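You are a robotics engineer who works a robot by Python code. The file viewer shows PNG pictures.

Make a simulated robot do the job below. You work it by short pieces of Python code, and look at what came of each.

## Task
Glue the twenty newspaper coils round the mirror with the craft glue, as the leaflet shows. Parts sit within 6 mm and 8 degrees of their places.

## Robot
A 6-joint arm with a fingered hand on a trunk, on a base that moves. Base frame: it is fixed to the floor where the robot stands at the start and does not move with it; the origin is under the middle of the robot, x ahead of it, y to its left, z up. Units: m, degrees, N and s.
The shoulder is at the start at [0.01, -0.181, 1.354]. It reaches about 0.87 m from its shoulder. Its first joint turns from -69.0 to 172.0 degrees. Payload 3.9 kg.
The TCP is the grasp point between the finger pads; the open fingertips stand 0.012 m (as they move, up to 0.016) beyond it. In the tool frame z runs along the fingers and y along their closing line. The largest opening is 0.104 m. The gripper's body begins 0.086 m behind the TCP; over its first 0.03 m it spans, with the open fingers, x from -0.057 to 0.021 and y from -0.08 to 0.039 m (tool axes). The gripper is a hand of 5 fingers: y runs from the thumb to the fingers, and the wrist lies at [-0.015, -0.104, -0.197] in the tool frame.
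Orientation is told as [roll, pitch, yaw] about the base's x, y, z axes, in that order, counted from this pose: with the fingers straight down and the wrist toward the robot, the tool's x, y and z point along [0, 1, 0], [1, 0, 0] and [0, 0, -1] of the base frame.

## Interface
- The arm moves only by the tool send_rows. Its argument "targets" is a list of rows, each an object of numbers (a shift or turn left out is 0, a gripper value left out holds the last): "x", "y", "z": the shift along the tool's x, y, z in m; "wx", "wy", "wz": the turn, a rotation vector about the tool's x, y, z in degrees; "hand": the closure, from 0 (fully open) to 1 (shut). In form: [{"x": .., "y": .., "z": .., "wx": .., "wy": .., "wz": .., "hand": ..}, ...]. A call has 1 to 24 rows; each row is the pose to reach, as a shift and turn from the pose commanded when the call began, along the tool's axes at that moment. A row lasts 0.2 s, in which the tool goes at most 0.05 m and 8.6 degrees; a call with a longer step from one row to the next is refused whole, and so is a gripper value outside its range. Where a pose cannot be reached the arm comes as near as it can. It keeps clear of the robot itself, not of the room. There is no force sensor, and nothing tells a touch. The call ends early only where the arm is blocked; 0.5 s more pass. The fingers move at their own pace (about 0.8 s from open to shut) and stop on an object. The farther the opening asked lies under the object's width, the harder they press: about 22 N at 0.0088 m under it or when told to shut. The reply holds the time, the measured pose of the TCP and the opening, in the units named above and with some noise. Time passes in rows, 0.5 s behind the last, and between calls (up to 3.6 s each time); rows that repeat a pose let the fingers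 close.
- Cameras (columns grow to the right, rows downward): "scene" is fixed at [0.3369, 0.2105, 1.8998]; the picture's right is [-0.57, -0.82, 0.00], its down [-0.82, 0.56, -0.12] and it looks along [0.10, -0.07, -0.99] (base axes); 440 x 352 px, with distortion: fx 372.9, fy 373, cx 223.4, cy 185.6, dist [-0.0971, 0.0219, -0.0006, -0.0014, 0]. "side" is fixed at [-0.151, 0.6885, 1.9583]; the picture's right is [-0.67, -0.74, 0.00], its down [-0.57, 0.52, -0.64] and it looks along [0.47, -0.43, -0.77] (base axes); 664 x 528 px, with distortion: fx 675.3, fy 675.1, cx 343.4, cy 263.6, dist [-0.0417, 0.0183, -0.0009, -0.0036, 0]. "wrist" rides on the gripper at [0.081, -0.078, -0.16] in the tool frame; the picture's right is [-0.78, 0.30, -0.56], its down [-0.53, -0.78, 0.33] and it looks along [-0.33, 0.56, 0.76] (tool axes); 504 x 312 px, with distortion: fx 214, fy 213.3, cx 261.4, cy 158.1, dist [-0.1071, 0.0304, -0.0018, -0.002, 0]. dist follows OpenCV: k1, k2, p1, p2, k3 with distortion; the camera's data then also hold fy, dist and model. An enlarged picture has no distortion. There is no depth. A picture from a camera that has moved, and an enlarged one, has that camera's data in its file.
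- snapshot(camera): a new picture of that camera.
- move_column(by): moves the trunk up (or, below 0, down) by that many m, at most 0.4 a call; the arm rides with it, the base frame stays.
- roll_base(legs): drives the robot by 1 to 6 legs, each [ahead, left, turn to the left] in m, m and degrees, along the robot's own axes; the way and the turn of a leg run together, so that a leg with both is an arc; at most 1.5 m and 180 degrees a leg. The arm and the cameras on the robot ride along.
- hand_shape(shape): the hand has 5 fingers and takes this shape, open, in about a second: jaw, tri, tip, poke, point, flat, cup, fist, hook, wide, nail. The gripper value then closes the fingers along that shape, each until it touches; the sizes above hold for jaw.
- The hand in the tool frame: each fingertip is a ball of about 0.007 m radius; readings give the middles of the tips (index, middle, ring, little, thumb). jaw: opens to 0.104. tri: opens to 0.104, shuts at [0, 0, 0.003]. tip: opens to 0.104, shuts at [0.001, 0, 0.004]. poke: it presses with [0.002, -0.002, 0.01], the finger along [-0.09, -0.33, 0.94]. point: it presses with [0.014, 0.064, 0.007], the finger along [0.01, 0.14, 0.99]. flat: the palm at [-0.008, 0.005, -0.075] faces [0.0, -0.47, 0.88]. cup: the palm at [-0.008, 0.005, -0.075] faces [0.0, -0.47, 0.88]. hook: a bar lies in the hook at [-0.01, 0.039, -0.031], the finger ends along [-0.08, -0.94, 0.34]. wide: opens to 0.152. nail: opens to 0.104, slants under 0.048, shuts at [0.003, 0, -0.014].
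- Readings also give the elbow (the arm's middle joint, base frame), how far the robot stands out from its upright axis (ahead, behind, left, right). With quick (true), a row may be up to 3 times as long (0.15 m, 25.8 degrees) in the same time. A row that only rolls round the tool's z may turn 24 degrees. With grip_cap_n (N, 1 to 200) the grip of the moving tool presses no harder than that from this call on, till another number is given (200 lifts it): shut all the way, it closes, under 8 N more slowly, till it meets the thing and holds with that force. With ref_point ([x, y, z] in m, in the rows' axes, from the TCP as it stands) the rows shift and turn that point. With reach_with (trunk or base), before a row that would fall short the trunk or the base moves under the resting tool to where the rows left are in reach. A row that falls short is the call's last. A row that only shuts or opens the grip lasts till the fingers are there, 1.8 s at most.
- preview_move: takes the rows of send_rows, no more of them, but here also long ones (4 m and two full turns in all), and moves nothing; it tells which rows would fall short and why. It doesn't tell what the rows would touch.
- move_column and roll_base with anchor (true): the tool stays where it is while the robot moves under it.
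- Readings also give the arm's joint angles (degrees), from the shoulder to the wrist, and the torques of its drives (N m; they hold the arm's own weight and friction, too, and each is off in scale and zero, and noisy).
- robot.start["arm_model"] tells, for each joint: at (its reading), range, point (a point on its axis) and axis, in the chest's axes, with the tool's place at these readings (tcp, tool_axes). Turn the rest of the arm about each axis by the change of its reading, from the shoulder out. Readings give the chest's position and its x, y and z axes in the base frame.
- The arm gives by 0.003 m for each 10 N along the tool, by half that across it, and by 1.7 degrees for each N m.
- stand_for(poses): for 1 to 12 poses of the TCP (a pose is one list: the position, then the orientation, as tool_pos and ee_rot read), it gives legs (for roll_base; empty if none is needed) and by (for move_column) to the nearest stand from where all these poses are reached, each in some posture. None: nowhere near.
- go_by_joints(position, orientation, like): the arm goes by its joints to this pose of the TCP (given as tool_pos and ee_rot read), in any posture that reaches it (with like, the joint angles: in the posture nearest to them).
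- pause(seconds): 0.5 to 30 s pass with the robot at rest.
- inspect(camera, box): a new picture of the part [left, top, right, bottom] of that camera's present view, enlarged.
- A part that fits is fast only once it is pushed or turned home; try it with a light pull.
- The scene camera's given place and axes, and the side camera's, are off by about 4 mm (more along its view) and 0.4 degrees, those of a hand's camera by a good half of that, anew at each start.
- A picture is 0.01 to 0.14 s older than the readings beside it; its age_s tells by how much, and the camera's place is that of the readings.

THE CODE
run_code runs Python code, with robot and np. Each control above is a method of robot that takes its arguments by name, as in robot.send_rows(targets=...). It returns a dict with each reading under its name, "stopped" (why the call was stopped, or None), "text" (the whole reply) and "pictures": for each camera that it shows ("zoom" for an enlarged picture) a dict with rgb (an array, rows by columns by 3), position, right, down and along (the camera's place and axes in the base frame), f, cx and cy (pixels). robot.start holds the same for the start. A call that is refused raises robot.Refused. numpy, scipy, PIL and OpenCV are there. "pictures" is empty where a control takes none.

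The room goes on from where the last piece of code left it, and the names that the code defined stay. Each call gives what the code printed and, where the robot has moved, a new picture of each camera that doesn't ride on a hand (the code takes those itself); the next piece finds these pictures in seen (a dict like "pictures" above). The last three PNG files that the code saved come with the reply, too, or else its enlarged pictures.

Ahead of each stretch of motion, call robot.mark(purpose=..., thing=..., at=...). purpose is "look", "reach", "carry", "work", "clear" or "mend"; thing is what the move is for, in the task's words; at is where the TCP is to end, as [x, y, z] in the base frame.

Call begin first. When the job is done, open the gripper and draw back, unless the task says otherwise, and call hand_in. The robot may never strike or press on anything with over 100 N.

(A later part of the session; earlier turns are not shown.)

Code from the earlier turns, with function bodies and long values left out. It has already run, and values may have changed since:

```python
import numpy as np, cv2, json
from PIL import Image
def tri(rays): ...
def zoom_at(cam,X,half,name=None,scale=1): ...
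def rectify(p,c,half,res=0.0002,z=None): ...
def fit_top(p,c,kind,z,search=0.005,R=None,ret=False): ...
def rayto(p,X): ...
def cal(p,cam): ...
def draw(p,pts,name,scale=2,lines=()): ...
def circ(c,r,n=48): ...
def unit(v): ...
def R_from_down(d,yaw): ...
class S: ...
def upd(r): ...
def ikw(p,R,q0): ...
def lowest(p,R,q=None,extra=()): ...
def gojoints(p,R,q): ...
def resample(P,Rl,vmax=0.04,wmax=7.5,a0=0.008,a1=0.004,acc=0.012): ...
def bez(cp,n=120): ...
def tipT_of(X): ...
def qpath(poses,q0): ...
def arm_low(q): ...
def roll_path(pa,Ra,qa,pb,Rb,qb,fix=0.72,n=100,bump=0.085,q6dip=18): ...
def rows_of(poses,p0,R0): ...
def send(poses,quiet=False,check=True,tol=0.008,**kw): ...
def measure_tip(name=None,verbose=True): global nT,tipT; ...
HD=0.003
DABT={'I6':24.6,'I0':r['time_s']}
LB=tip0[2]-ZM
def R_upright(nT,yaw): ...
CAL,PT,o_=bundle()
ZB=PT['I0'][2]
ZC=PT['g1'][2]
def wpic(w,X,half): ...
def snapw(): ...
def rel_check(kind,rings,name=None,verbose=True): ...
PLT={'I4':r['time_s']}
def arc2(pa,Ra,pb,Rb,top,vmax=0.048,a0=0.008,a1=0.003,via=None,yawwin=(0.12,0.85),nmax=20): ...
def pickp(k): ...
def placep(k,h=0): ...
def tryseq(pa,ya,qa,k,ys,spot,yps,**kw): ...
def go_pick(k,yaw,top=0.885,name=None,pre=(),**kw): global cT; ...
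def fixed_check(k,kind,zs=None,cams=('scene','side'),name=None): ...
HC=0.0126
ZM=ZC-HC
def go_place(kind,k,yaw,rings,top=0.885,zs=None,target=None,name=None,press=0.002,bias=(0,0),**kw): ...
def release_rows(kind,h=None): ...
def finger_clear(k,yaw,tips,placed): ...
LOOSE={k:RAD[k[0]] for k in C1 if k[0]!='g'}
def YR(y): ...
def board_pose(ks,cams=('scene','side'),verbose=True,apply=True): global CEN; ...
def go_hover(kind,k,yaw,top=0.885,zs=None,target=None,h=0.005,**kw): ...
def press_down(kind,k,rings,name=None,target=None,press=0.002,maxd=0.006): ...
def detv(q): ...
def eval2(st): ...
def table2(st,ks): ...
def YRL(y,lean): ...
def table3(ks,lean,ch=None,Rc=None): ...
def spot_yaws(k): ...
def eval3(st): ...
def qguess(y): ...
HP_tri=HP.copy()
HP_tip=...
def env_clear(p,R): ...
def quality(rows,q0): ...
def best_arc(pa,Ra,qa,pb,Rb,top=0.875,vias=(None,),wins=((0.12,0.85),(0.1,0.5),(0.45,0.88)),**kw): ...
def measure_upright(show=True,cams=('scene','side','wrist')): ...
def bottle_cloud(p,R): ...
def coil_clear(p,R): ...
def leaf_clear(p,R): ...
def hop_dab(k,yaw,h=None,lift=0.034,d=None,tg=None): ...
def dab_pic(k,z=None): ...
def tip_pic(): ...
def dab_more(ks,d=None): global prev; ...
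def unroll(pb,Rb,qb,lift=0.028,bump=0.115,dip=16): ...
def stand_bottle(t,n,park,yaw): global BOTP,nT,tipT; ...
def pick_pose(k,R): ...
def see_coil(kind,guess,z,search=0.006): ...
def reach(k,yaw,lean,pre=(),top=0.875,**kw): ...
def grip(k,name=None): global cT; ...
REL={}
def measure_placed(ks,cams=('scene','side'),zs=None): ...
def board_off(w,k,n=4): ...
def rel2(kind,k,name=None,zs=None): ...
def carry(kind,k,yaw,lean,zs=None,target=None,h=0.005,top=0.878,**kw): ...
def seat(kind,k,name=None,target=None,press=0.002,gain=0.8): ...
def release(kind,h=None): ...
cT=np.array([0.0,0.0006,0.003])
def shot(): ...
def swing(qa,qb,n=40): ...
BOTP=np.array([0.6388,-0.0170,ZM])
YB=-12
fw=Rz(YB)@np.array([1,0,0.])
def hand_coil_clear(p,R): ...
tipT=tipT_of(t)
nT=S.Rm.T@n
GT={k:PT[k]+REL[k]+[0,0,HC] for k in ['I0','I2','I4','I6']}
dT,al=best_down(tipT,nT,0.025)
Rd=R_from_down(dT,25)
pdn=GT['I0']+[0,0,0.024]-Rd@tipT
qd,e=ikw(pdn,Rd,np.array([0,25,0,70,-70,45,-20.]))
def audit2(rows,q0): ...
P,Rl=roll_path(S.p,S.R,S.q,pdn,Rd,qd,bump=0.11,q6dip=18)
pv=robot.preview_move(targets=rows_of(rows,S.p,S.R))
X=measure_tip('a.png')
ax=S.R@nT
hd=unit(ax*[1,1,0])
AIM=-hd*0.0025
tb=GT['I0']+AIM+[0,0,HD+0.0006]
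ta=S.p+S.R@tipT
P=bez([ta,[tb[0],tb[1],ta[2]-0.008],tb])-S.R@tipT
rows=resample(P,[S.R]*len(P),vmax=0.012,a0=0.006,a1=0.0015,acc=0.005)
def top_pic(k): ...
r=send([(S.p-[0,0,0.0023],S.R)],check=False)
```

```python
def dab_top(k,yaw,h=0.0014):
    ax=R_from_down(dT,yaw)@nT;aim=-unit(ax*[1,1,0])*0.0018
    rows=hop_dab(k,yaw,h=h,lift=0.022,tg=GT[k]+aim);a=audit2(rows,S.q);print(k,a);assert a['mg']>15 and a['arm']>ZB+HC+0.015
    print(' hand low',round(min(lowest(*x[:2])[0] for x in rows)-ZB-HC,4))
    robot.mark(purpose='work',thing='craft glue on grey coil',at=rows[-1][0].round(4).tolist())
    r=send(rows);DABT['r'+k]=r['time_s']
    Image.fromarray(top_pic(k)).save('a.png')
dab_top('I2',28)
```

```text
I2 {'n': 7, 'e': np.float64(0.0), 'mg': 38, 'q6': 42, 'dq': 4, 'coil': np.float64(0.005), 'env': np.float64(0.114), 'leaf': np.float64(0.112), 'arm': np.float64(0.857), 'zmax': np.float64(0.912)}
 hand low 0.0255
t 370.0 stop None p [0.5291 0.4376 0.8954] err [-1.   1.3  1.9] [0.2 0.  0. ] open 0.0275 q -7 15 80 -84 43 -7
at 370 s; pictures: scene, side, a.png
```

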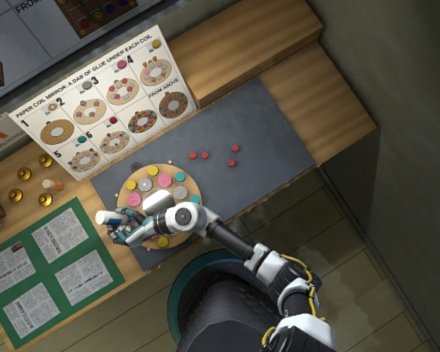

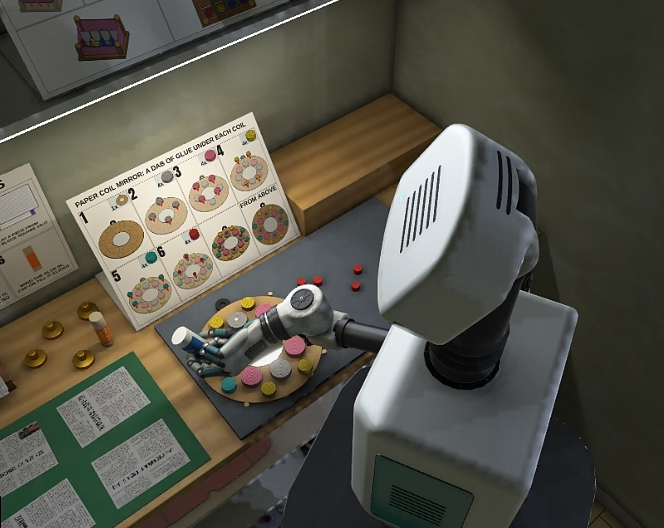

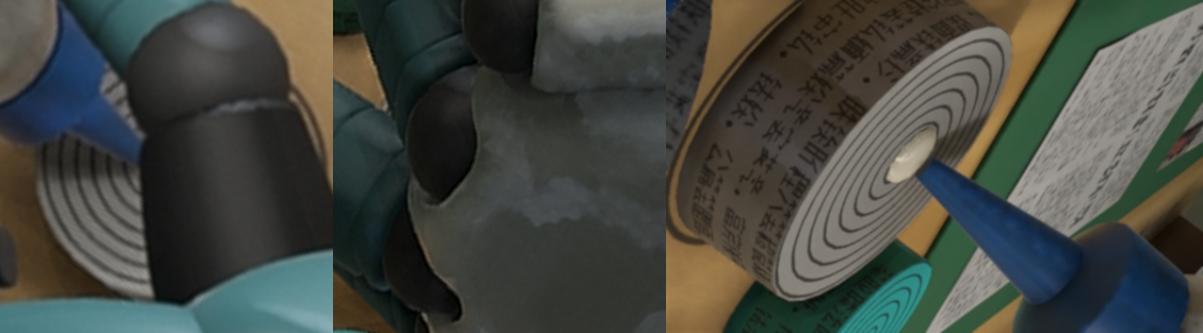

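```python
dab_top('I4',28)
```

```text
I4 {'n': 7, 'e': np.float64(0.0), 'mg': 39, 'q6': 37, 'dq': 5, 'coil': np.float64(0.005), 'env': np.float64(0.179), 'leaf': np.float64(0.178), 'arm': np.float64(0.86), 'zmax': np.float64(0.912)}
 hand low 0.0255
t 372.4 stop None p [0.4512 0.3639 0.8932] err [-0.7 -1.1 -0.3] [0.2 0.  0. ] open 0.0275 q -25 23 92 -70 39 -16
at 372 s; pictures: scene, side, a.png
```

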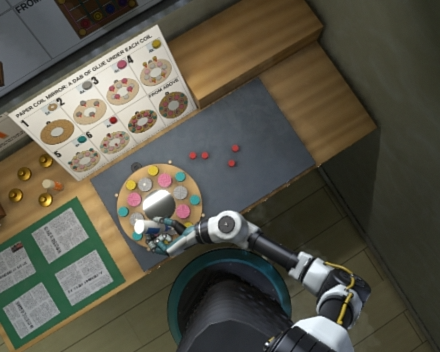

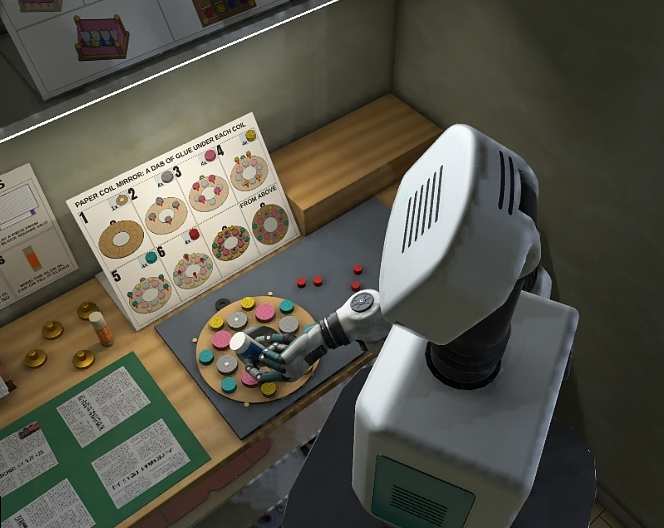

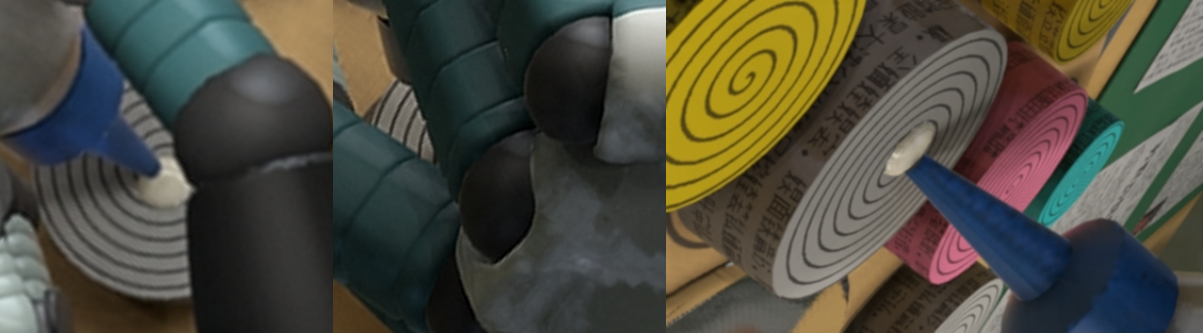

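```python
dab_top('I6',25)
ims=[np.hstack([rectify(cal(zoom_at(cam,GT[k],36 if cam=='scene' else 55),cam),GT[k],0.025,0.0002) for k in ['I0','I2','I4']]) for cam in ('scene','side')]
Image.fromarray(np.vstack(ims)).save('b.png')
```

```text
I6 {'n': 7, 'e': np.float64(0.0), 'mg': 40, 'q6': 36, 'dq': 4, 'coil': np.float64(0.005), 'env': np.float64(0.171), 'leaf': np.float64(0.169), 'arm': np.float64(0.863), 'zmax': np.float64(0.912)}
 hand low 0.0255
t 374.3 stop None p [0.5236 0.2878 0.8933] err [-0.6  0.8 -0.2] [ 0.   0.1 -0.1] open 0.0282 q -20 33 82 -54 41 -22
at 374 s; pictures: scene, side, a.png, b.png
```

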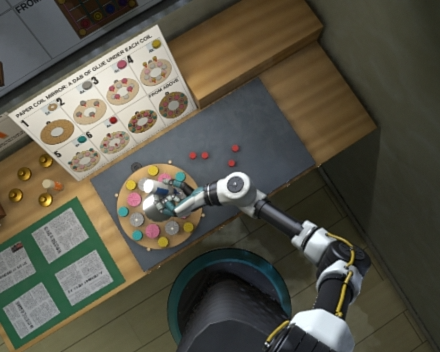

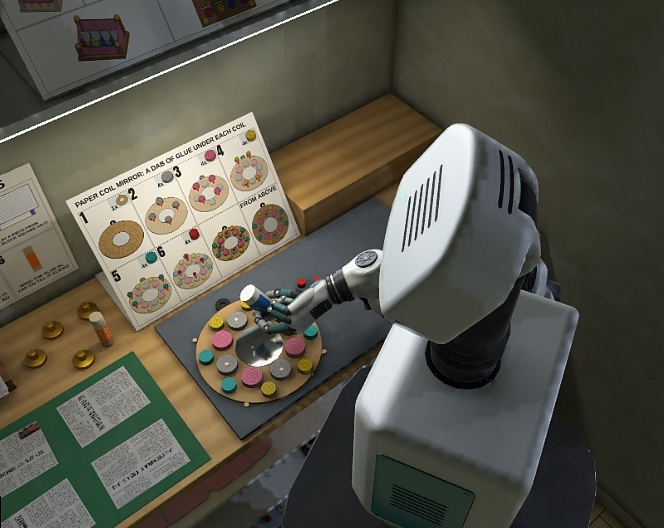

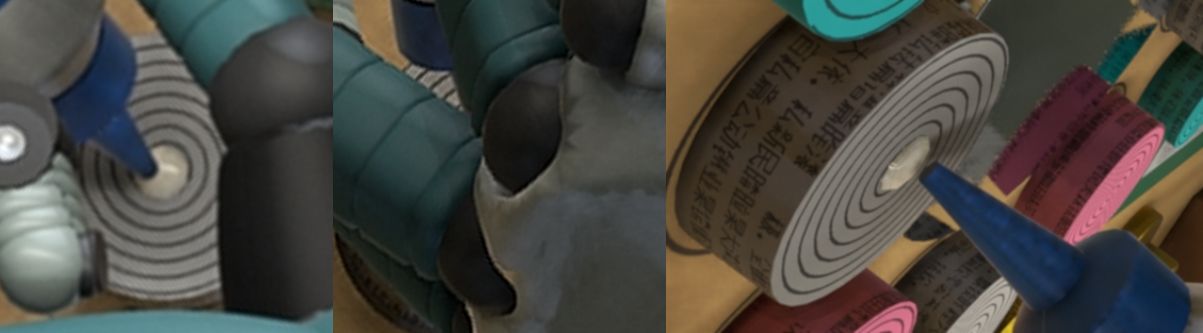

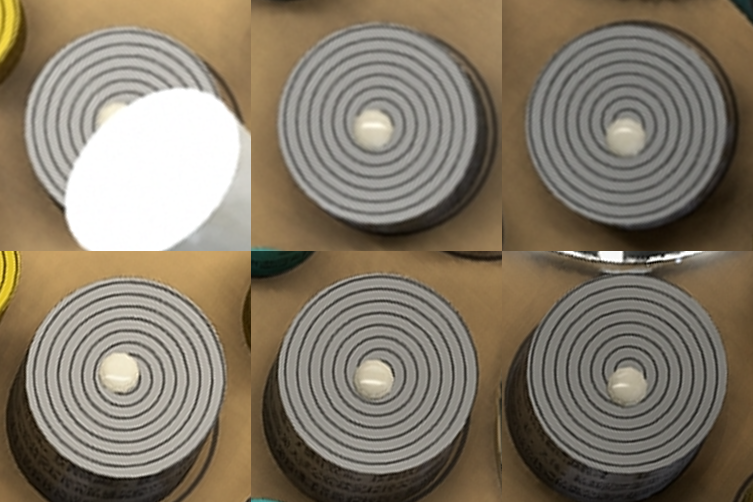

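```python
PARK=np.array([0.638,-0.035,ZM])
Ru=R_upright(nT,YB);pu=PARK+[-0.008,0,LB+0.03]-Ru@tipT;qu,e=ikw(pu,Ru,np.array([-5,38,0,78,135,65,2.]));print(qu.round(),e)
rows=unroll(pu,Ru,qu,lift=0.03,bump=0.105);a=audit2(rows[1:],S.q);print(a)
print('  tip',[(np.round(p+R@tipT,2).tolist(),int(np.degrees(np.arccos(-(R@nT)[2])))) for p,R in rows[::3]])
def bottle_shelf(p,R):
    X=bottle_cloud(p,R);xs=0.6806+0.0379*(X[:,1]-0.0622)
    return np.linalg.norm(np.c_[np.maximum(xs-X[:,0],0),np.maximum(X[:,1]-0.0622,0),np.maximum(X[:,2]-0.888,0)],axis=1).min()
bs=min(bottle_shelf(p,R) for p,R in rows);print('bottle-shelf',bs)
assert a['mg']>15 and a['coil']>0.012 and a['env']>0.015 and a['leaf']>0.02 and a['arm']>0.85 and bs>0.015 and a['q6']>20
robot.mark(purpose='carry',thing='craft glue',at=(pu+[0.008,0,-0.03]).round(4).tolist())
r=send(rows,quick=True);print(r['fingertips'])
t,n=measure_upright()
```

```text
[ -6.  39.   0.  76. 136.  63.   3.] 1.0965006598158746e-06
{'n': 23, 'e': np.float64(0.0), 'mg': 25, 'q6': 25, 'dq': 23, 'coil': np.float64(0.047), 'env': np.float64(0.032), 'leaf': np.float64(0.156), 'arm': np.float64(0.871), 'zmax': np.float64(1.014)}
  tip [([0.5, 0.26, 0.85], 31), ([0.5, 0.26, 0.9], 32), ([0.5, 0.25, 0.95], 50), ([0.52, 0.22, 0.99], 74), ([0.54, 0.16, 1.02], 99), ([0.57, 0.1, 1.02], 124), ([0.6, 0.04, 1.0], 148), ([0.62, -0.02, 0.98], 171)]
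bottle-shelf 0.029011746268249317
t 379.7 stop None p [ 0.6277 -0.0347  0.8899] err [-0.1  1.8 -0.1] [-0.2 -0.  -0.2] open 0.0284 q -6 39 77 136 64 2
[[0.0084, 0.02, 0.004], [-0.0076, 0.0209, 0.0045], [-0.0249, -0.0032, -0.0661], [-0.0371, -0.006, -0.0712], [0.0004, -0.0247, 0.0034]]
tip [ 0.625  -0.0324  0.9629] axis [-0.062  0.027  0.998] tool [ 0.0695 -0.0019 -0.0224] [ 0.944 -0.016 -0.329] fit 0.14
at 380 s; pictures: scene, side, a.png
```

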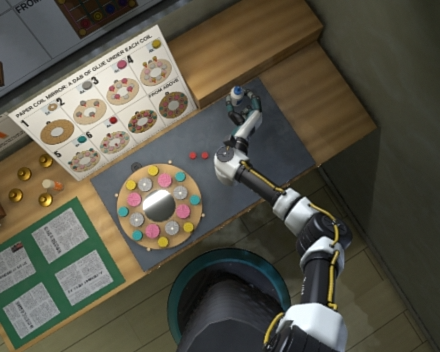

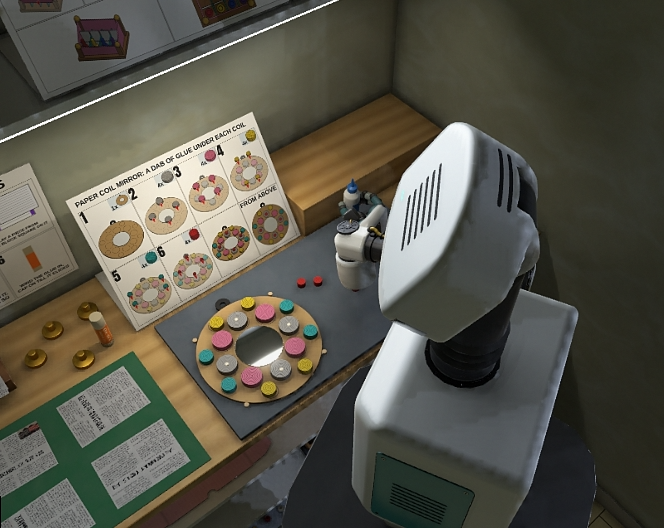

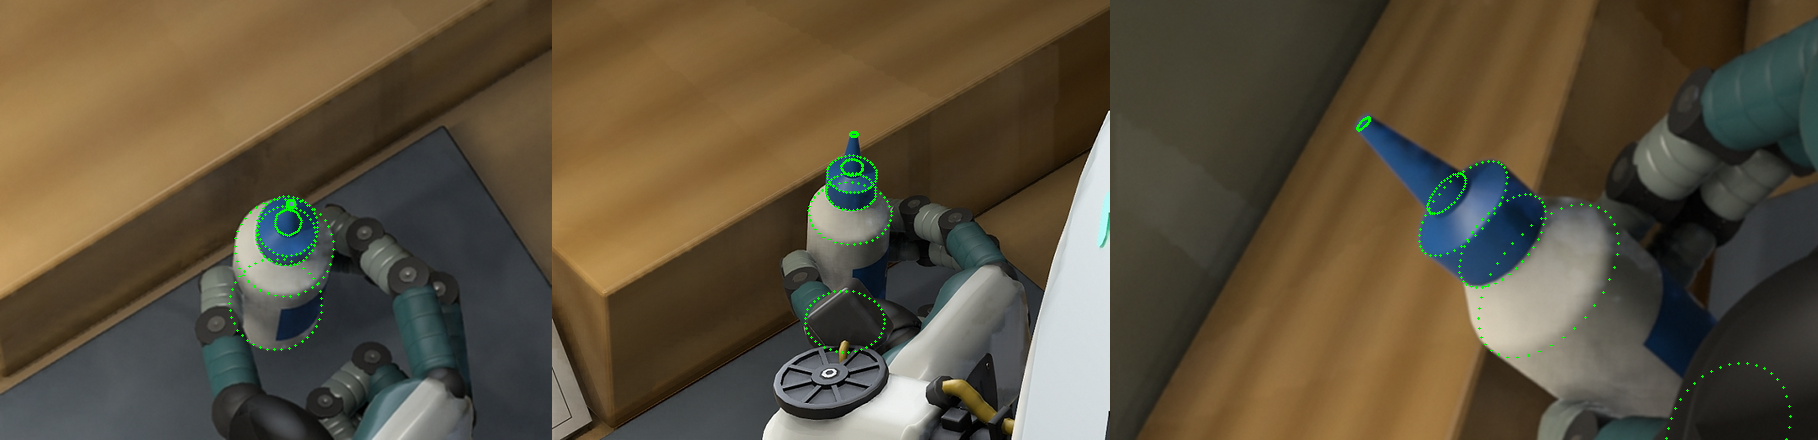

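```python
stand_bottle(t,n,PARK,YB);print(BOTP)
```

```text
t 381.2 stop None p [ 0.6368 -0.0338  0.8615] err [ 0.6  1.6 -0.6] [0.1 0.1 0.1] open 0.0288 q -2 37 70 137 60 0
tip [ 0.6394 -0.0336  0.9354] axis [0.006 0.003 1.   ] tool [ 0.0706 -0.0021 -0.0221] [ 0.945 -0.022 -0.325] fit 0.24
t 383.4 stop None p [ 0.6361 -0.0348  0.862 ] err [-0.1  0.6 -0.1] [0.2 0.1 0.1] open 0.0625 q -2 37 71 138 60 0
tip [ 0.6391 -0.034   0.9357] axis [ 0.006 -0.009  1.   ] tool [ 0.0704 -0.0028 -0.0217] [ 0.946 -0.012 -0.323] fit 0.2
[ 0.6391054  -0.03399817  0.80965973]
at 383 s; pictures: scene, side, a.png
```

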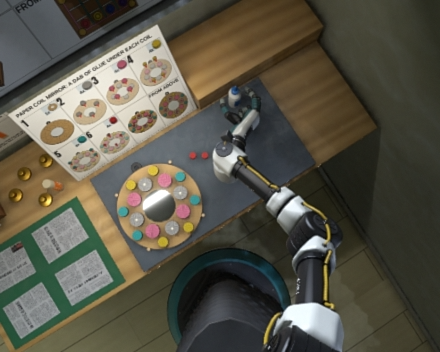

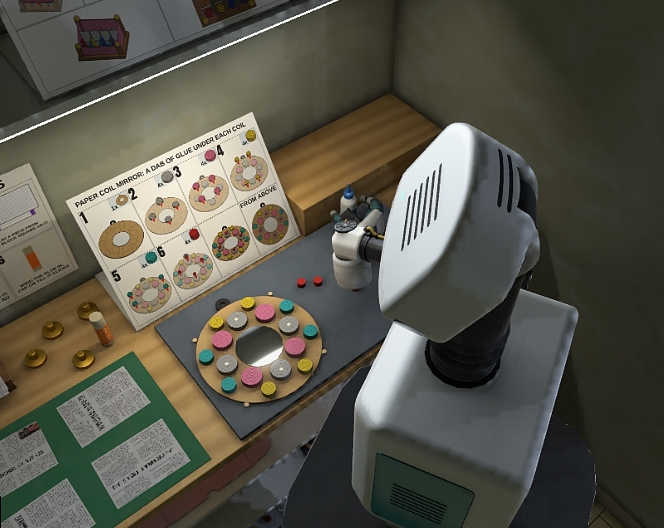

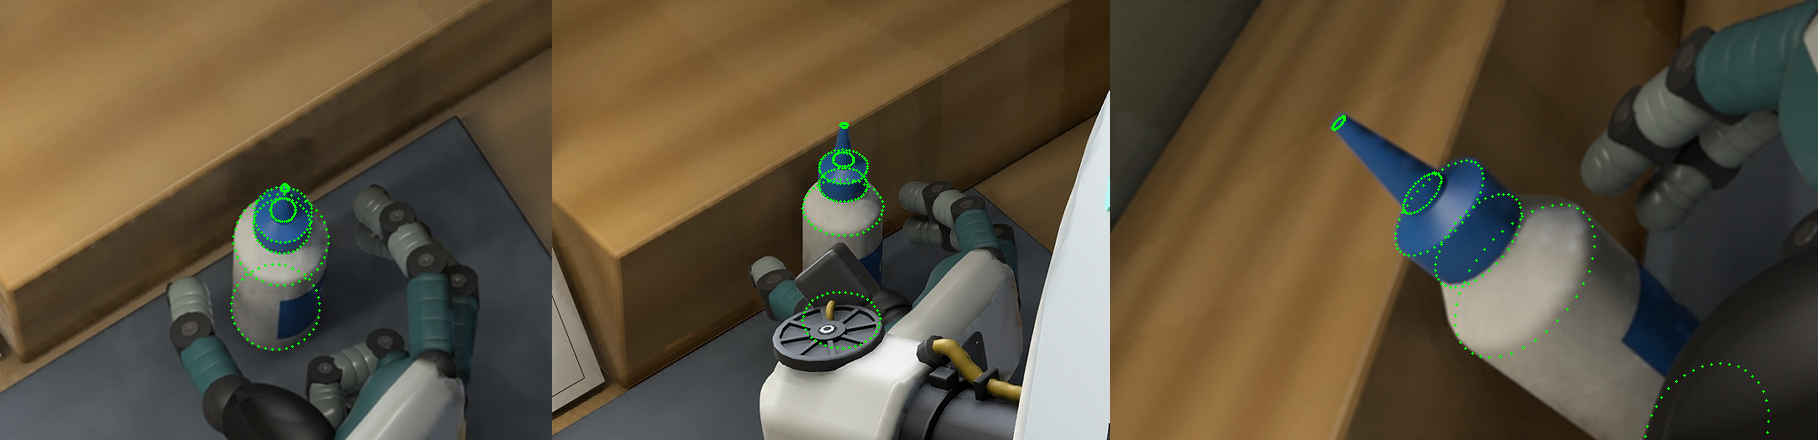

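```python
pr_=S.p-fw*0.085+[0,0,0.058];qr,_=ikw(pr_,S.R,S.q);print(qr.round())
HP=HP_tip
for k,yaws in (('r1',(5,60,80,100,110)),('r2',(5,100,110)),('r4',(85,100)),('r3',(70,85))):
    for yaw in yaws:
      for lean in (0,):
        R=YRL(yaw,lean);p=pick_pose(k,R)+[0,0,0.085];q,e=ikw(p,R,qguess(yaw))
        print(k,yaw,lean,q.round(),round(e,4),{a:float(b) for a,b in swing(qr,q).items()})
```

```text
[-23.  47.   0. 100. 148.  78.   3.]
r1 5 0 [-13.  42.   0. 107.  20. -59.  36.] 0.0 {'low': 0.883, 'bot': 0.059, 'env': 0.093, 'arm': 0.918, 'len': 0.523, 'zmax': 1.019, 'xmax': 0.643}
r1 60 0 [ -6.  55.   0.  96.  77. -56. -39.] 0.0 {'low': 0.883, 'bot': 0.036, 'env': 0.078, 'arm': 0.918, 'len': 0.44, 'zmax': 0.991, 'xmax': 0.666}
r1 80 0 [  4.  51.   0.  86.  84. -73. -64.] 0.0 {'low': 0.883, 'bot': 0.032, 'env': 0.068, 'arm': 0.918, 'len': 0.454, 'zmax': 0.979, 'xmax': 0.68}
r1 100 0 [ 16.  46.   0.  75.  81. -92. -84.] 0.0 {'low': 0.883, 'bot': 0.029, 'env': 0.059, 'arm': 0.918, 'len': 0.479, 'zmax': 0.97, 'xmax': 0.693}
r1 110 0 [  21.   42.    0.   70.   76. -100.  -94.] 0.0 {'low': 0.883, 'bot': 0.027, 'env': 0.055, 'arm': 0.918, 'len': 0.491, 'zmax': 0.966, 'xmax': 0.699}
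r2 5 0 [-23.  52.   0. 110.  21. -51.  46.] 0.0 {'low': 0.883, 'bot': 0.06, 'env': 0.097, 'arm': 0.918, 'len': 0.507, 'zmax': 1.018, 'xmax': 0.635}
r2 100 0 [  9.  52.   0.  78.  88. -88. -85.] 0.0 {'low': 0.883, 'bot': 0.029, 'env': 0.061, 'arm': 0.918, 'len': 0.468, 'zmax': 0.965, 'xmax': 0.683}
r2 110 0 [ 14.  48.   0.  74.  83. -97. -94.] 0.0 {'low': 0.883, 'bot': 0.028, 'env': 0.058, 'arm': 0.918, 'len': 0.485, 'zmax': 0.963, 'xmax': 0.689}
r4 85 0 [-30.  82.   0.  92. 125. -48. -86.] 0.0 {'low': 0.883, 'bot': 0.026, 'env': 0.056, 'arm': 0.918, 'len': 0.323, 'zmax': 0.935, 'xmax': 0.632}
r4 100 0 [-16.  71.   0.  88. 111. -69. -91.] 0.0 {'low': 0.883, 'bot': 0.028, 'env': 0.059, 'arm': 0.918, 'len': 0.405, 'zmax': 0.943, 'xmax': 0.648}
r3 70 0 [-30.  82.   0.  85. 128. -43. -80.] 0.0 {'low': 0.883, 'bot': 0.019, 'env': 0.045, 'arm': 0.918, 'len': 0.27, 'zmax': 0.93, 'xmax': 0.634}
r3 85 0 [-15.  72.   0.  80. 114. -64. -86.] 0.0 {'low': 0.883, 'bot': 0.022, 'env': 0.053, 'arm': 0.918, 'len': 0.352, 'zmax': 0.938, 'xmax': 0.655}
at 383 s; pictures: none, as the robot has not moved
```

```python
pr_=S.p-fw*0.105+[0,0,0.07];qr,_=ikw(pr_,S.R,S.q);print(qr.round())
def simseq(seq):
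    k,yp,_,_,ln=seq[0];R=YRL(yp,ln);p=pick_pose(k,R);qh,e=ikw(p+[0,0,0.085],R,qguess(yp));print('swing',{a:float(b) for a,b in swing(qr,qh).items()})
    q,e=ikw(p,R,qh);tot=0
    for i,(k,yp,s,yq,ln) in enumerate(seq):
        if i:
            R2=YRL(yp,ln);p2=pick_pose(k,R2);rows,qq,q,via,win=best_arc(p,R,q,p2,R2,top=0.888,nmax=21,a1=0.002);p,R=p2,R2;tot+=qq['n'];print('  reach',k,qq,q.round())
        R2=YRL(yq,ln);p2=GT[s]+[0,0,HC+0.006];rows,qq,q,via,win=best_arc(p,R,q,p2,R2,top=0.89,nmax=23,a1=0.003);p,R=p2,R2;tot+=qq['n'];print('  carry',s,qq,q.round())
    print(tot)
simseq([('r1',100,'I4',92,0),('r2',88,'I0',80,0),('r4',95,'I6',88,0),('r3',88,'I2',88,0)])
simseq([('r4',92,'I4',88,0),('r3',85,'I6',85,0),('r2',100,'I0',90,0),('r1',85,'I2',85,0)])
```

```text
[-27.  50.   0. 105. 150.  82.   5.]
swing {'low': 0.893, 'bot': 0.059, 'env': 0.073, 'arm': 0.93, 'len': 0.478, 'zmax': 0.977, 'xmax': 0.683}
  carry I4 {'n': 10, 'sc': 25.3, 'det': -0.56, 'dq': 13, 'bot': 0.121, 'env': 0.094} [ -8.  22.   0. 110.  54. -82. -60.]
  reach r2 {'n': 10, 'sc': 30.4, 'det': -0.52, 'dq': 8, 'bot': 0.109, 'env': 0.096} [  9.  44.   0.  67.  81. -77. -87.]
  carry I0 {'n': 9, 'sc': 33.8, 'det': -0.63, 'dq': 8, 'bot': 0.109, 'env': 0.094} [ 16.  22.   0.  80.  53. -78. -61.]
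  reach r4 {'n': 10, 'sc': 33.6, 'det': -0.47, 'dq': 9, 'bot': 0.118, 'env': 0.103} [ -7.  54.   0.  75.  95. -74. -95.]
  carry I6 {'n': 9, 'sc': 39.7, 'det': -0.41, 'dq': 9, 'bot': 0.123, 'env': 0.146} [ -2.  36.   0.  97.  69. -75. -64.]
  reach r3 {'n': 9, 'sc': 31.1, 'det': -0.45, 'dq': 9, 'bot': 0.073, 'env': 0.103} [  2.  53.   0.  62.  94. -76. -97.]
  carry I2 {'n': 12, 'sc': 27.2, 'det': -0.47, 'dq': 9, 'bot': 0.088, 'env': 0.106} [ 10.  10.   0.  93.  43. -85. -61.]
69
swing {'low': 0.888, 'bot': 0.058, 'env': 0.068, 'arm': 0.93, 'len': 0.367, 'zmax': 0.945, 'xmax': 0.629}
  carry I4 {'n': 10, 'sc': 28.1, 'det': -0.32, 'dq': 11, 'bot': 0.125, 'env': 0.144} [ -9.  22.   0. 111.  52. -80. -56.]
  reach r3 {'n': 11, 'sc': 28.7, 'det': -0.34, 'dq': 11, 'bot': 0.074, 'env': 0.102} [ -0.  54.   0.  63.  95. -73. -94.]
  carry I6 {'n': 9, 'sc': 34.9, 'det': -0.41, 'dq': 10, 'bot': 0.09, 'env': 0.105} [ -3.  36.   0.  98.  68. -73. -61.]
  reach r2 {'n': 8, 'sc': 27.3, 'det': -0.58, 'dq': 10, 'bot': 0.103, 'env': 0.094} [ 16.  41.   0.  59.  76. -87. -99.]
  carry I0 {'n': 9, 'sc': 27.3, 'det': -0.66, 'dq': 8, 'bot': 0.103, 'env': 0.097} [ 20.  22.   0.  75.  55. -84. -71.]
  reach r1 {'n': 9, 'sc': 28.7, 'det': -0.69, 'dq': 6, 'bot': 0.125, 'env': 0.085} [ 13.  40.   0.  66.  76. -77. -82.]
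  carry I2 {'n': 10, 'sc': 28.4, 'det': -0.68, 'dq': 9, 'bot': 0.125, 'env': 0.093} [  9.  10.   0.  94.  41. -84. -58.]
66
at 383 s; pictures: none, as the robot has not moved
```

```python
p0=S.p.copy();P=bez([p0,p0-fw*0.04+[0,0,0.004],p0-fw*0.075+[0,0,0.02],pr_]);rows=resample(P,[S.R]*len(P),vmax=0.035,a0=0.01,a1=0.015)
hs=[0.4 if (p0-p)@fw<0.05 else 0.68 for p,R in rows];print(hs)
HP=HP_tri;print(min(hand_coil_clear(p,R) for p,R in rows),min(arm_low(q) for q,e in qpath(rows,S.q)));assert min(hand_coil_clear(p,R) for p,R in rows)>0.008
r=send([(p,R,h) for (p,R),h in zip(rows,hs)])
R=YRL(92,0);ph=pick_pose('r4',R)+[0,0,0.085];qh,e=ikw(ph,R,qguess(92));sw=swing(S.q,qh);print(sw);assert sw['bot']>0.035 and sw['low']>0.86
robot.mark(purpose='reach',thing='red coil',at=pick_pose('r4',R).round(4).tolist())
gojoints(ph,R,qh)
upd(robot.hand_shape(shape='tip'));S.h=0;HP=HP_tip
reach('r4',92,0)
f,pz=see_coil('r',PT['r4'],ZC);draw(pz,[circ(f[0],f[1])],'g.png',1.5);print(f,PT['r4'],S.r['fingertips'])
```

```text
[0.4, 0.4, 0.68, 0.68, 0.68, 0.68]
0.029670702807387678 0.8613705528180415
t 385.1 stop None p [ 0.5323 -0.0129  0.9326] err [-1.2  0.6  0.5] [0.2 0.1 0.1] open 0.033 q -27 50 106 150 83 4
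{'low': np.float64(0.886), 'bot': np.float64(0.042), 'env': np.float64(0.064), 'arm': np.float64(0.932), 'len': np.float64(0.371), 'zmax': np.float64(0.948), 'xmax': np.float64(0.628)}
t 389.6 stopped None err [-1.   1.5 -1.1] [0. 0. 0.] -24 77 91 117 -58 -87
r4 {'n': 6, 'sc': 40.9, 'det': -0.31, 'dq': 6, 'bot': 0.118, 'env': 0.142} None None
t 392.4 stop None p [0.4883 0.0823 0.8239] err [0.1 0.5 0.3] [0.1 0.  0. ] open 0.0331 q -9 55 77 96 -70 -91
(array([0.48764933, 0.08076442, 0.82225973]), np.float64(0.008908901944203348), np.float64(8.195870241814228)) [0.48774868 0.08181582 0.82225973] [[-0.0005, 0.0225, 0.0038], [-0.0093, -0.0037, -0.0473], [-0.0253, -0.0073, -0.0565], [-0.036, -0.0087, -0.0616], [-0.0001, -0.0238, 0.0036]]
at 392 s; pictures: scene, side, g.png
```

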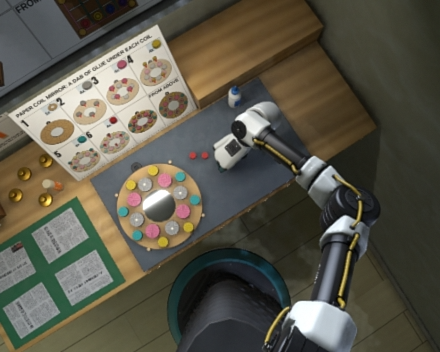

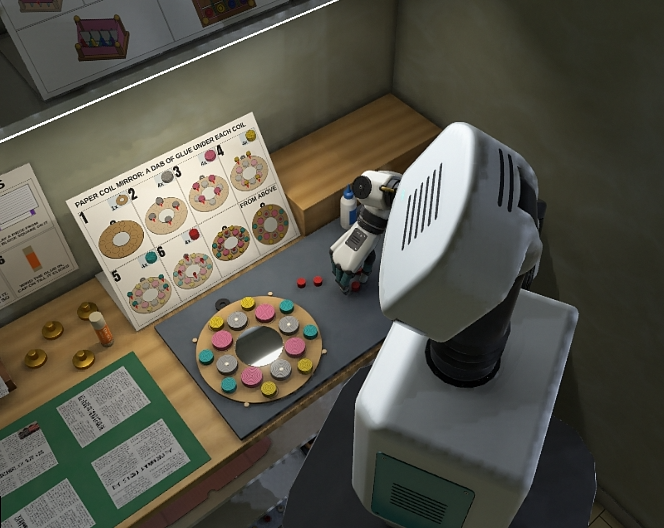

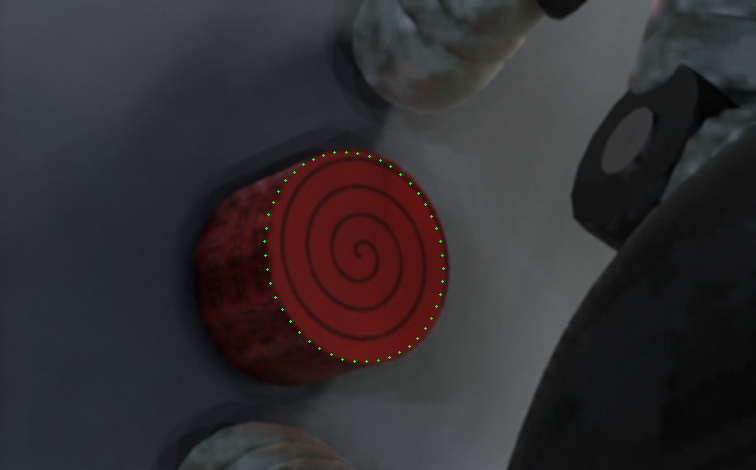

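```python
def gripr(k,name='g.png'):
    global cT
    f,pz=see_coil('r',PT[k],ZC);tips=np.array(S.r['fingertips'])[[0,4]];mid=S.pm+S.Rm@tips.mean(0)
    d=(f[0]-mid)*[1,1,0];print('  coil-mid mm',(d[:2]*1e3).round(1),'r',round(f[1],4),round(f[2],1));assert np.linalg.norm(d)<0.005 and f[2]>4
    rows=[(S.p+d,S.R,S.h)] if np.linalg.norm(d)>0.0013 else []
    p=rows[-1][0] if rows else S.p
    r=send(rows+[(p,S.R,1.0)],check=False,grip_cap_n=8)
    f,pz=see_coil('r',PT[k],ZC);cT=tipT_of(f[0]);print('  gripped',np.array(r['fingertips'])[[0,4]].tolist(),'coil in tool',cT.round(4),round(f[1],4),round(f[2],1))
    cT=np.array([cT[0]*0.7,cT[1]*0.7,0.4*cT[2]+0.6*(S.p[2]-ZC)])
    draw(pz,[circ(f[0],f[1])],name,1.5);LOOSE.pop(k)
def rel_red(k,name='s.png'):
    w=snapw();g=S.pm+S.Rm@cT;pz=wpic(w,(g+GT[k])/2,58)
    f=fit_top(pz,g,'r',g[2],search=0.005);fg=fit_top(pz,GT[k],'g',ZB+HC+0.0002,0.004);off,info=board_off(w,k)
    e=(f[0]-fg[0])*[1,1,0];e2=(f[0]-off-GT[k])*[1,1,0]
    print('  red r',round(f[1],4),round(f[2],1),'grey r',round(fg[1],4),round(fg[2],1),'red-grey',(e[:2]*1e3).round(1),'by refs',(e2[:2]*1e3).round(1),len(info),'kin',((g-GT[k])*1e3).round(1))
    draw(pz,[circ(f[0],f[1]),circ(fg[0],fg[1])],name,1.5);return e,e2
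def red_fixed(k,z,name='f.png'):
    ims=[]
    for cam in ('side','scene'):
        p=cal(zoom_at(cam,GT[k],36 if cam=='scene' else 55),cam);f=fit_top(p,GT[k],'r',z,0.006)
        print('  ',cam,((f[0]-GT[k])[:2]*1e3).round(1),round(f[1],4),round(f[2],1));ims.append(rectify(p,[*GT[k][:2],z],0.035,0.0002))
    if name: Image.fromarray(np.hstack(ims)).save(name)
gripr('r4')
carry('r','I4',88,0,zs=ZB+HC+0.0002,target=GT['I4'],top=0.89)
e,e2=rel_red('I4');red_fixed('I4',ZB+2*HC+0.005)
```

```text
coil-mid mm [-1.  -0.9] r 0.0089 8.6
t 394.3 stop None p [0.4853 0.0824 0.825 ] err [-2.   1.5  1.4] [ 0.1  0.  -0.1] open 0.013 q -9 55 77 96 -70 -91
  gripped [[-0.0002, 0.0138, 0.0044], [-0.0001, -0.0141, 0.0041]] coil in tool [-0.0037 -0.0009  0.0027] 0.009 5.7
-> I4 {'n': 10, 'sc': 27.7, 'det': -0.32, 'dq': 11, 'bot': 0.126, 'env': 0.145} None (0.12, 0.85)
t 397.0 stop None p [0.4259 0.3292 0.8486] err [-1.2 -1.4  1.2] [0.1 0.1 0.2] open 0.0127 q -9 22 112 52 -80 -56
  red r 0.0086 5.7 grey r 0.0197 1.0 red-grey [ 0.2 -1.8] by refs [1.6 0.6] 3 kin [-1.2 -1.9 19. ]
   side [1.9 2.3] 0.0086 4.4
   scene [-4.9  6.8] 0.0084 3.8
at 397 s; pictures: scene, side, g.png, s.png, f.png
```

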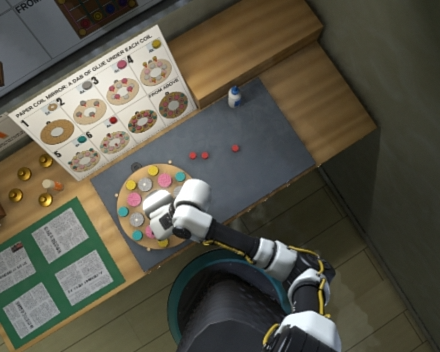

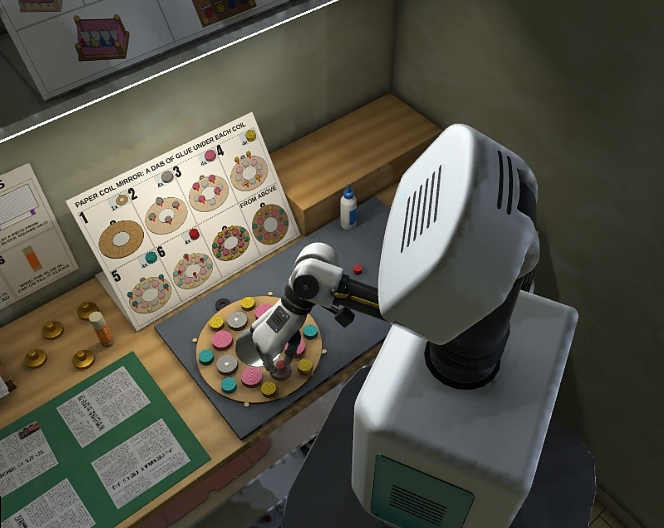

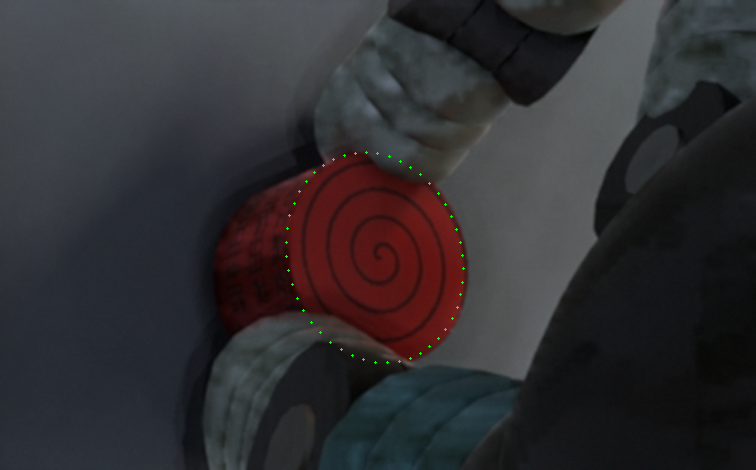

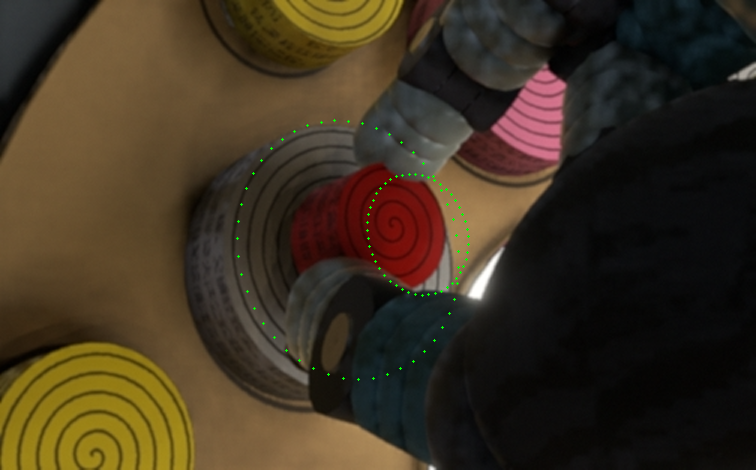

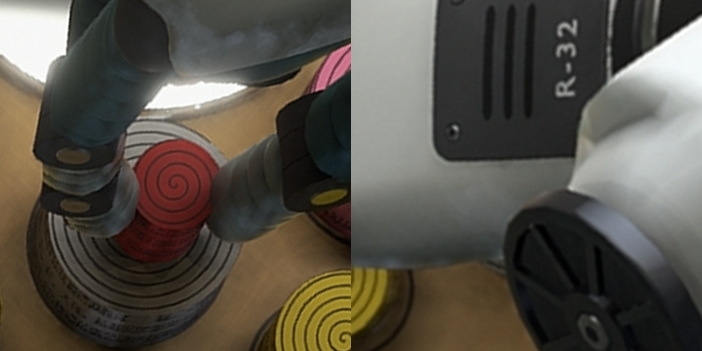

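```python
from scipy.ndimage import binary_erosion,gaussian_filter
def spiral(p,c,z,half=0.016,rad=0.0065):
    res=0.0001;im=np.asarray(rectify(p,[c[0],c[1],z],half,res)).astype(float);n=im.shape[0]//2
    sm=gaussian_filter(im,(6,6,0));m=binary_erosion((sm[...,0]>2.0*sm[...,1])&(sm[...,0]>2.0*sm[...,2]),iterations=6)
    L=np.log(gaussian_filter(im[...,0],2)+8);gy,gx=np.gradient(L);yy,xx=np.mgrid[:L.shape[0],:L.shape[1]]
    g2=gx**2+gy**2;w0=np.minimum(g2,np.percentile(g2[m],85) if m.sum()>50 else 1)*m;ux,uy=gx/np.sqrt(g2+1e-12),gy/np.sqrt(g2+1e-12)
    def sc(cy,cx):
        dx,dy=xx-cx,yy-cy;r=np.hypot(dx,dy)+1e-6;k=(r<rad/res)&(r>10)
        cs=(ux[k]*dx[k]+uy[k]*dy[k])/r[k];return (w0[k]*(cs**8)).sum()/(w0[k].sum()+0.15*w0.sum()*0.3+1e-12)
    best=max((sc(cy,cx),cy,cx) for cy in range(n-70,n+71,10) for cx in range(n-70,n+71,10))
    best=max((sc(cy,cx),cy,cx) for cy in range(best[1]-9,best[1]+10,2) for cx in range(best[2]-9,best[2]+10,2))
    return np.array([c[0]+(n-best[1])*res,c[1]+(n-best[2])*res,z]),best[0]
def rel_red(k,name='s.png'):
    w=snapw();g=S.pm+S.Rm@cT;z=0.5*(g[2]+(S.p+S.R@cT)[2]) if S.p[2]>S.seat[2]+0.002 else ZB+2*HC+0.0004
    pz=wpic(w,(g+GT[k])/2,58);c,s=spiral(pz,GT[k],z);off,info=board_off(w,k);e=(c-off-GT[k])*[1,1,0]
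    ps=cal(zoom_at('side',GT[k],55),'side');c2,s2=spiral(ps,GT[k],z);e2=(c2-GT[k])*[1,1,0]
    print('  wrist',(e[:2]*1e3).round(1),round(s,2),'refs',len(info),'| side',(e2[:2]*1e3).round(1),round(s2,2))
    a=draw(pz,[circ(c,0.009)],None,1.5);b=rectify(ps,[*GT[k][:2],z],0.03,0.03*2/a.shape[0]);h=min(a.shape[0],b.shape[0])
    Image.fromarray(np.hstack([a[:h],b[:h]])).save(name);return e,s,e2,s2
e,s,e2,s2=rel_red('I4')
```

```text
wrist [-2.3  0. ] 0.8 refs 3 | side [-2.1  0.3] 0.82
at 397 s; pictures: s.png
```

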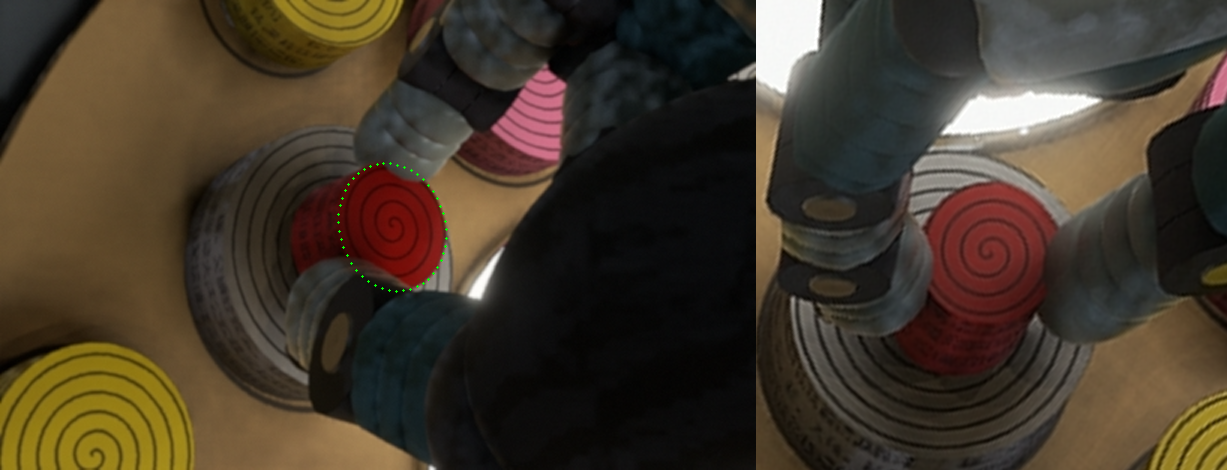

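```python
SH=np.array([0.00045,0.0002,0])
def seat_red(k,e,gain=0.9,press=0.002):
    d=(-0.4*(REL[k]-SH)-e)*[gain,gain,0];print('  correction',(d[:2]*1e3).round(1));assert np.linalg.norm(d)<0.005
    if np.linalg.norm(d)<0.0008: d*=0
    S.seat=S.seat+d;p_=S.p+d
    r=send([(p_-[0,0,0.0015],S.R),(S.seat+[0,0,0.0005],S.R),(S.seat-[0,0,press],S.R),(S.seat-[0,0,press],S.R)],check=False);print('  torques',r['joint torques']);PLT['r'+k]=r['time_s']
    return rel_red(k)
_=seat_red('I4',(e+e2)/2)
```

```text
correction [ 2.5 -0.3]
t 397.9 stop None p [0.4287 0.3304 0.8426] err [-0.9  0.1  2.2] [0.1 0.1 0.2] open 0.0127 q -9 21 110 52 -80 -57
  torques [6.36, 4.37, 0.25, 6.61, -0.01, 0.34, -0.15]
  wrist [1.8 0.4] 0.8 refs 3 | side [2.1 0.1] 0.81
at 398 s; pictures: scene, side, s.png
```

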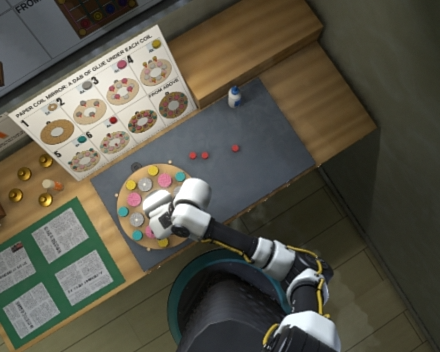

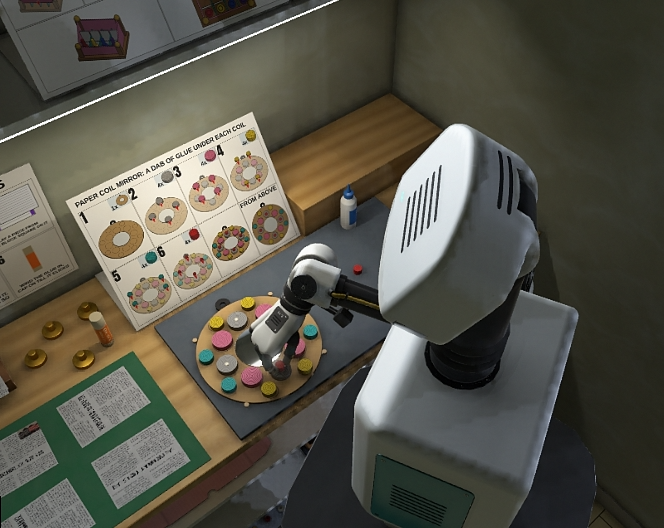

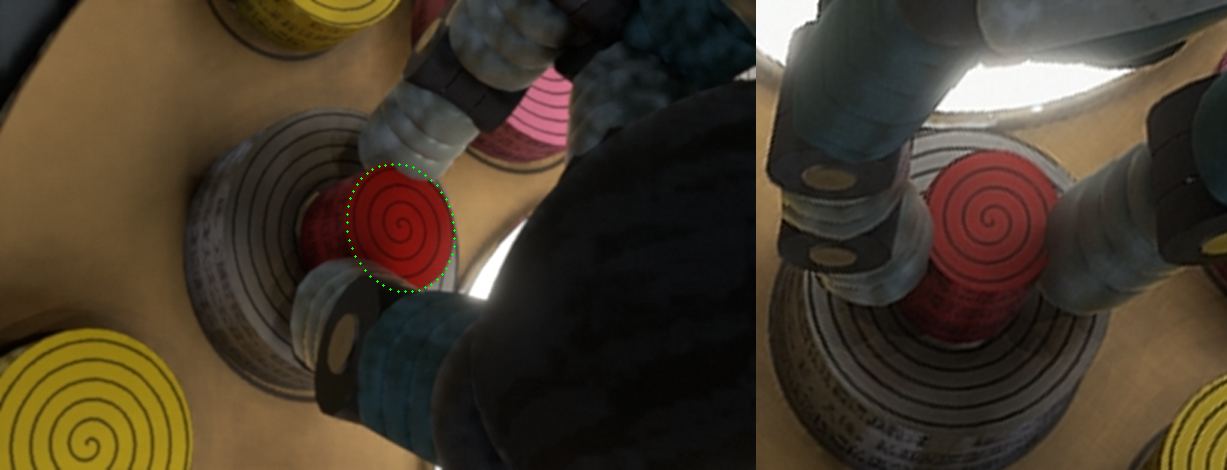

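```python
reach('r3',85,0,pre=release('r'),top=0.888)
def red_meas(ks):
    for k in ks:
        rs=[];o=[]
        for cam in ('scene','side'):
            p=cal(zoom_at(cam,GT[k],36 if cam=='scene' else 55),cam);c,s=spiral(p,GT[k],ZB+2*HC+0.0004);rs.append(rayto(p,c));o.append(((c-GT[k])[:2]*1e3).round(1).tolist()+[round(s,2)])
        print(k,o,'height over board',round((tri(rs)[0][2]-ZB)*1e3,1))
red_meas(['I4'])
def gripr(k,name='g.png'):
    global cT
    w=snapw();pz=wpic(w,PT[k],36);c,s=spiral(pz,PT[k],ZC);tips=np.array(S.r['fingertips'])[[0,4]];mid=S.pm+S.Rm@tips.mean(0)
    d=0.5*((c-mid)+(PT[k]-S.p-S.R@tips.mean(0)))*[1,1,0];print('  coil-mid mm',((c-mid)[:2]*1e3).round(1),round(s,2),'move',(d[:2]*1e3).round(1));assert np.linalg.norm(d)<0.004 and s>0.6
    rows=[(S.p+d,S.R,S.h)] if np.linalg.norm(d)>0.0013 else []
    p=rows[-1][0] if rows else S.p
    r=send(rows+[(p,S.R,1.0)],check=False,grip_cap_n=8)
    w=snapw();pz=wpic(w,PT[k],36);c,s=spiral(pz,PT[k],ZC);c1=tipT_of(c);print('  gripped',np.array(r['fingertips'])[[0,4]].tolist(),'coil in tool',c1.round(4),round(s,2))
    cT=np.array([c1[0]*0.4,c1[1]*0.4,0.3*c1[2]+0.7*(S.p[2]-ZC)])
    draw(pz,[circ(c,0.009)],name,1.5);LOOSE.pop(k)
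gripr('r3')
carry('r','I6',85,0,zs=ZB+HC+0.0002,target=GT['I6'],top=0.89)
e,s,e2,s2=rel_red('I6')
```

```text
r3 {'n': 11, 'sc': 29.3, 'det': -0.35, 'dq': 11, 'bot': 0.074, 'env': 0.102} None (0.12, 0.85)
t 401.7 stop None p [0.5196 0.047  0.8244] err [ 0.6 -0.4  0.8] [0.3 0.1 0. ] open 0.0317 q -1 54 64 96 -73 -94
I4 [[1.7, 0.9, np.float64(0.85)], [2.3, 0.7, np.float64(0.85)]] height over board 26.5
  coil-mid mm [-0.4  0.8] 0.83 move [-0.4  0.8]
t 403.2 stop None p [0.5196 0.0469 0.8247] err [ 0.6 -0.5  1.1] [0.2 0.1 0. ] open 0.0149 q -1 54 65 96 -73 -93
  gripped [[0.0005, 0.0114, 0.0042], [-0.0001, -0.0157, 0.0034]] coil in tool [ 0.0007 -0.0008  0.0024] 0.83
-> I6 {'n': 9, 'sc': 35.3, 'det': -0.41, 'dq': 10, 'bot': 0.09, 'env': 0.105} None (0.12, 0.85)
t 405.4 stop None p [0.502  0.2535 0.8489] err [1.5 0.  1.8] [0.2 0.1 0. ] open 0.015 q -3 36 98 68 -73 -60
  wrist [ 0.4 -0.4] 0.75 refs 4 | side [ 0.5 -0.7] 0.76
at 405 s; pictures: scene, side, g.png, s.png
```

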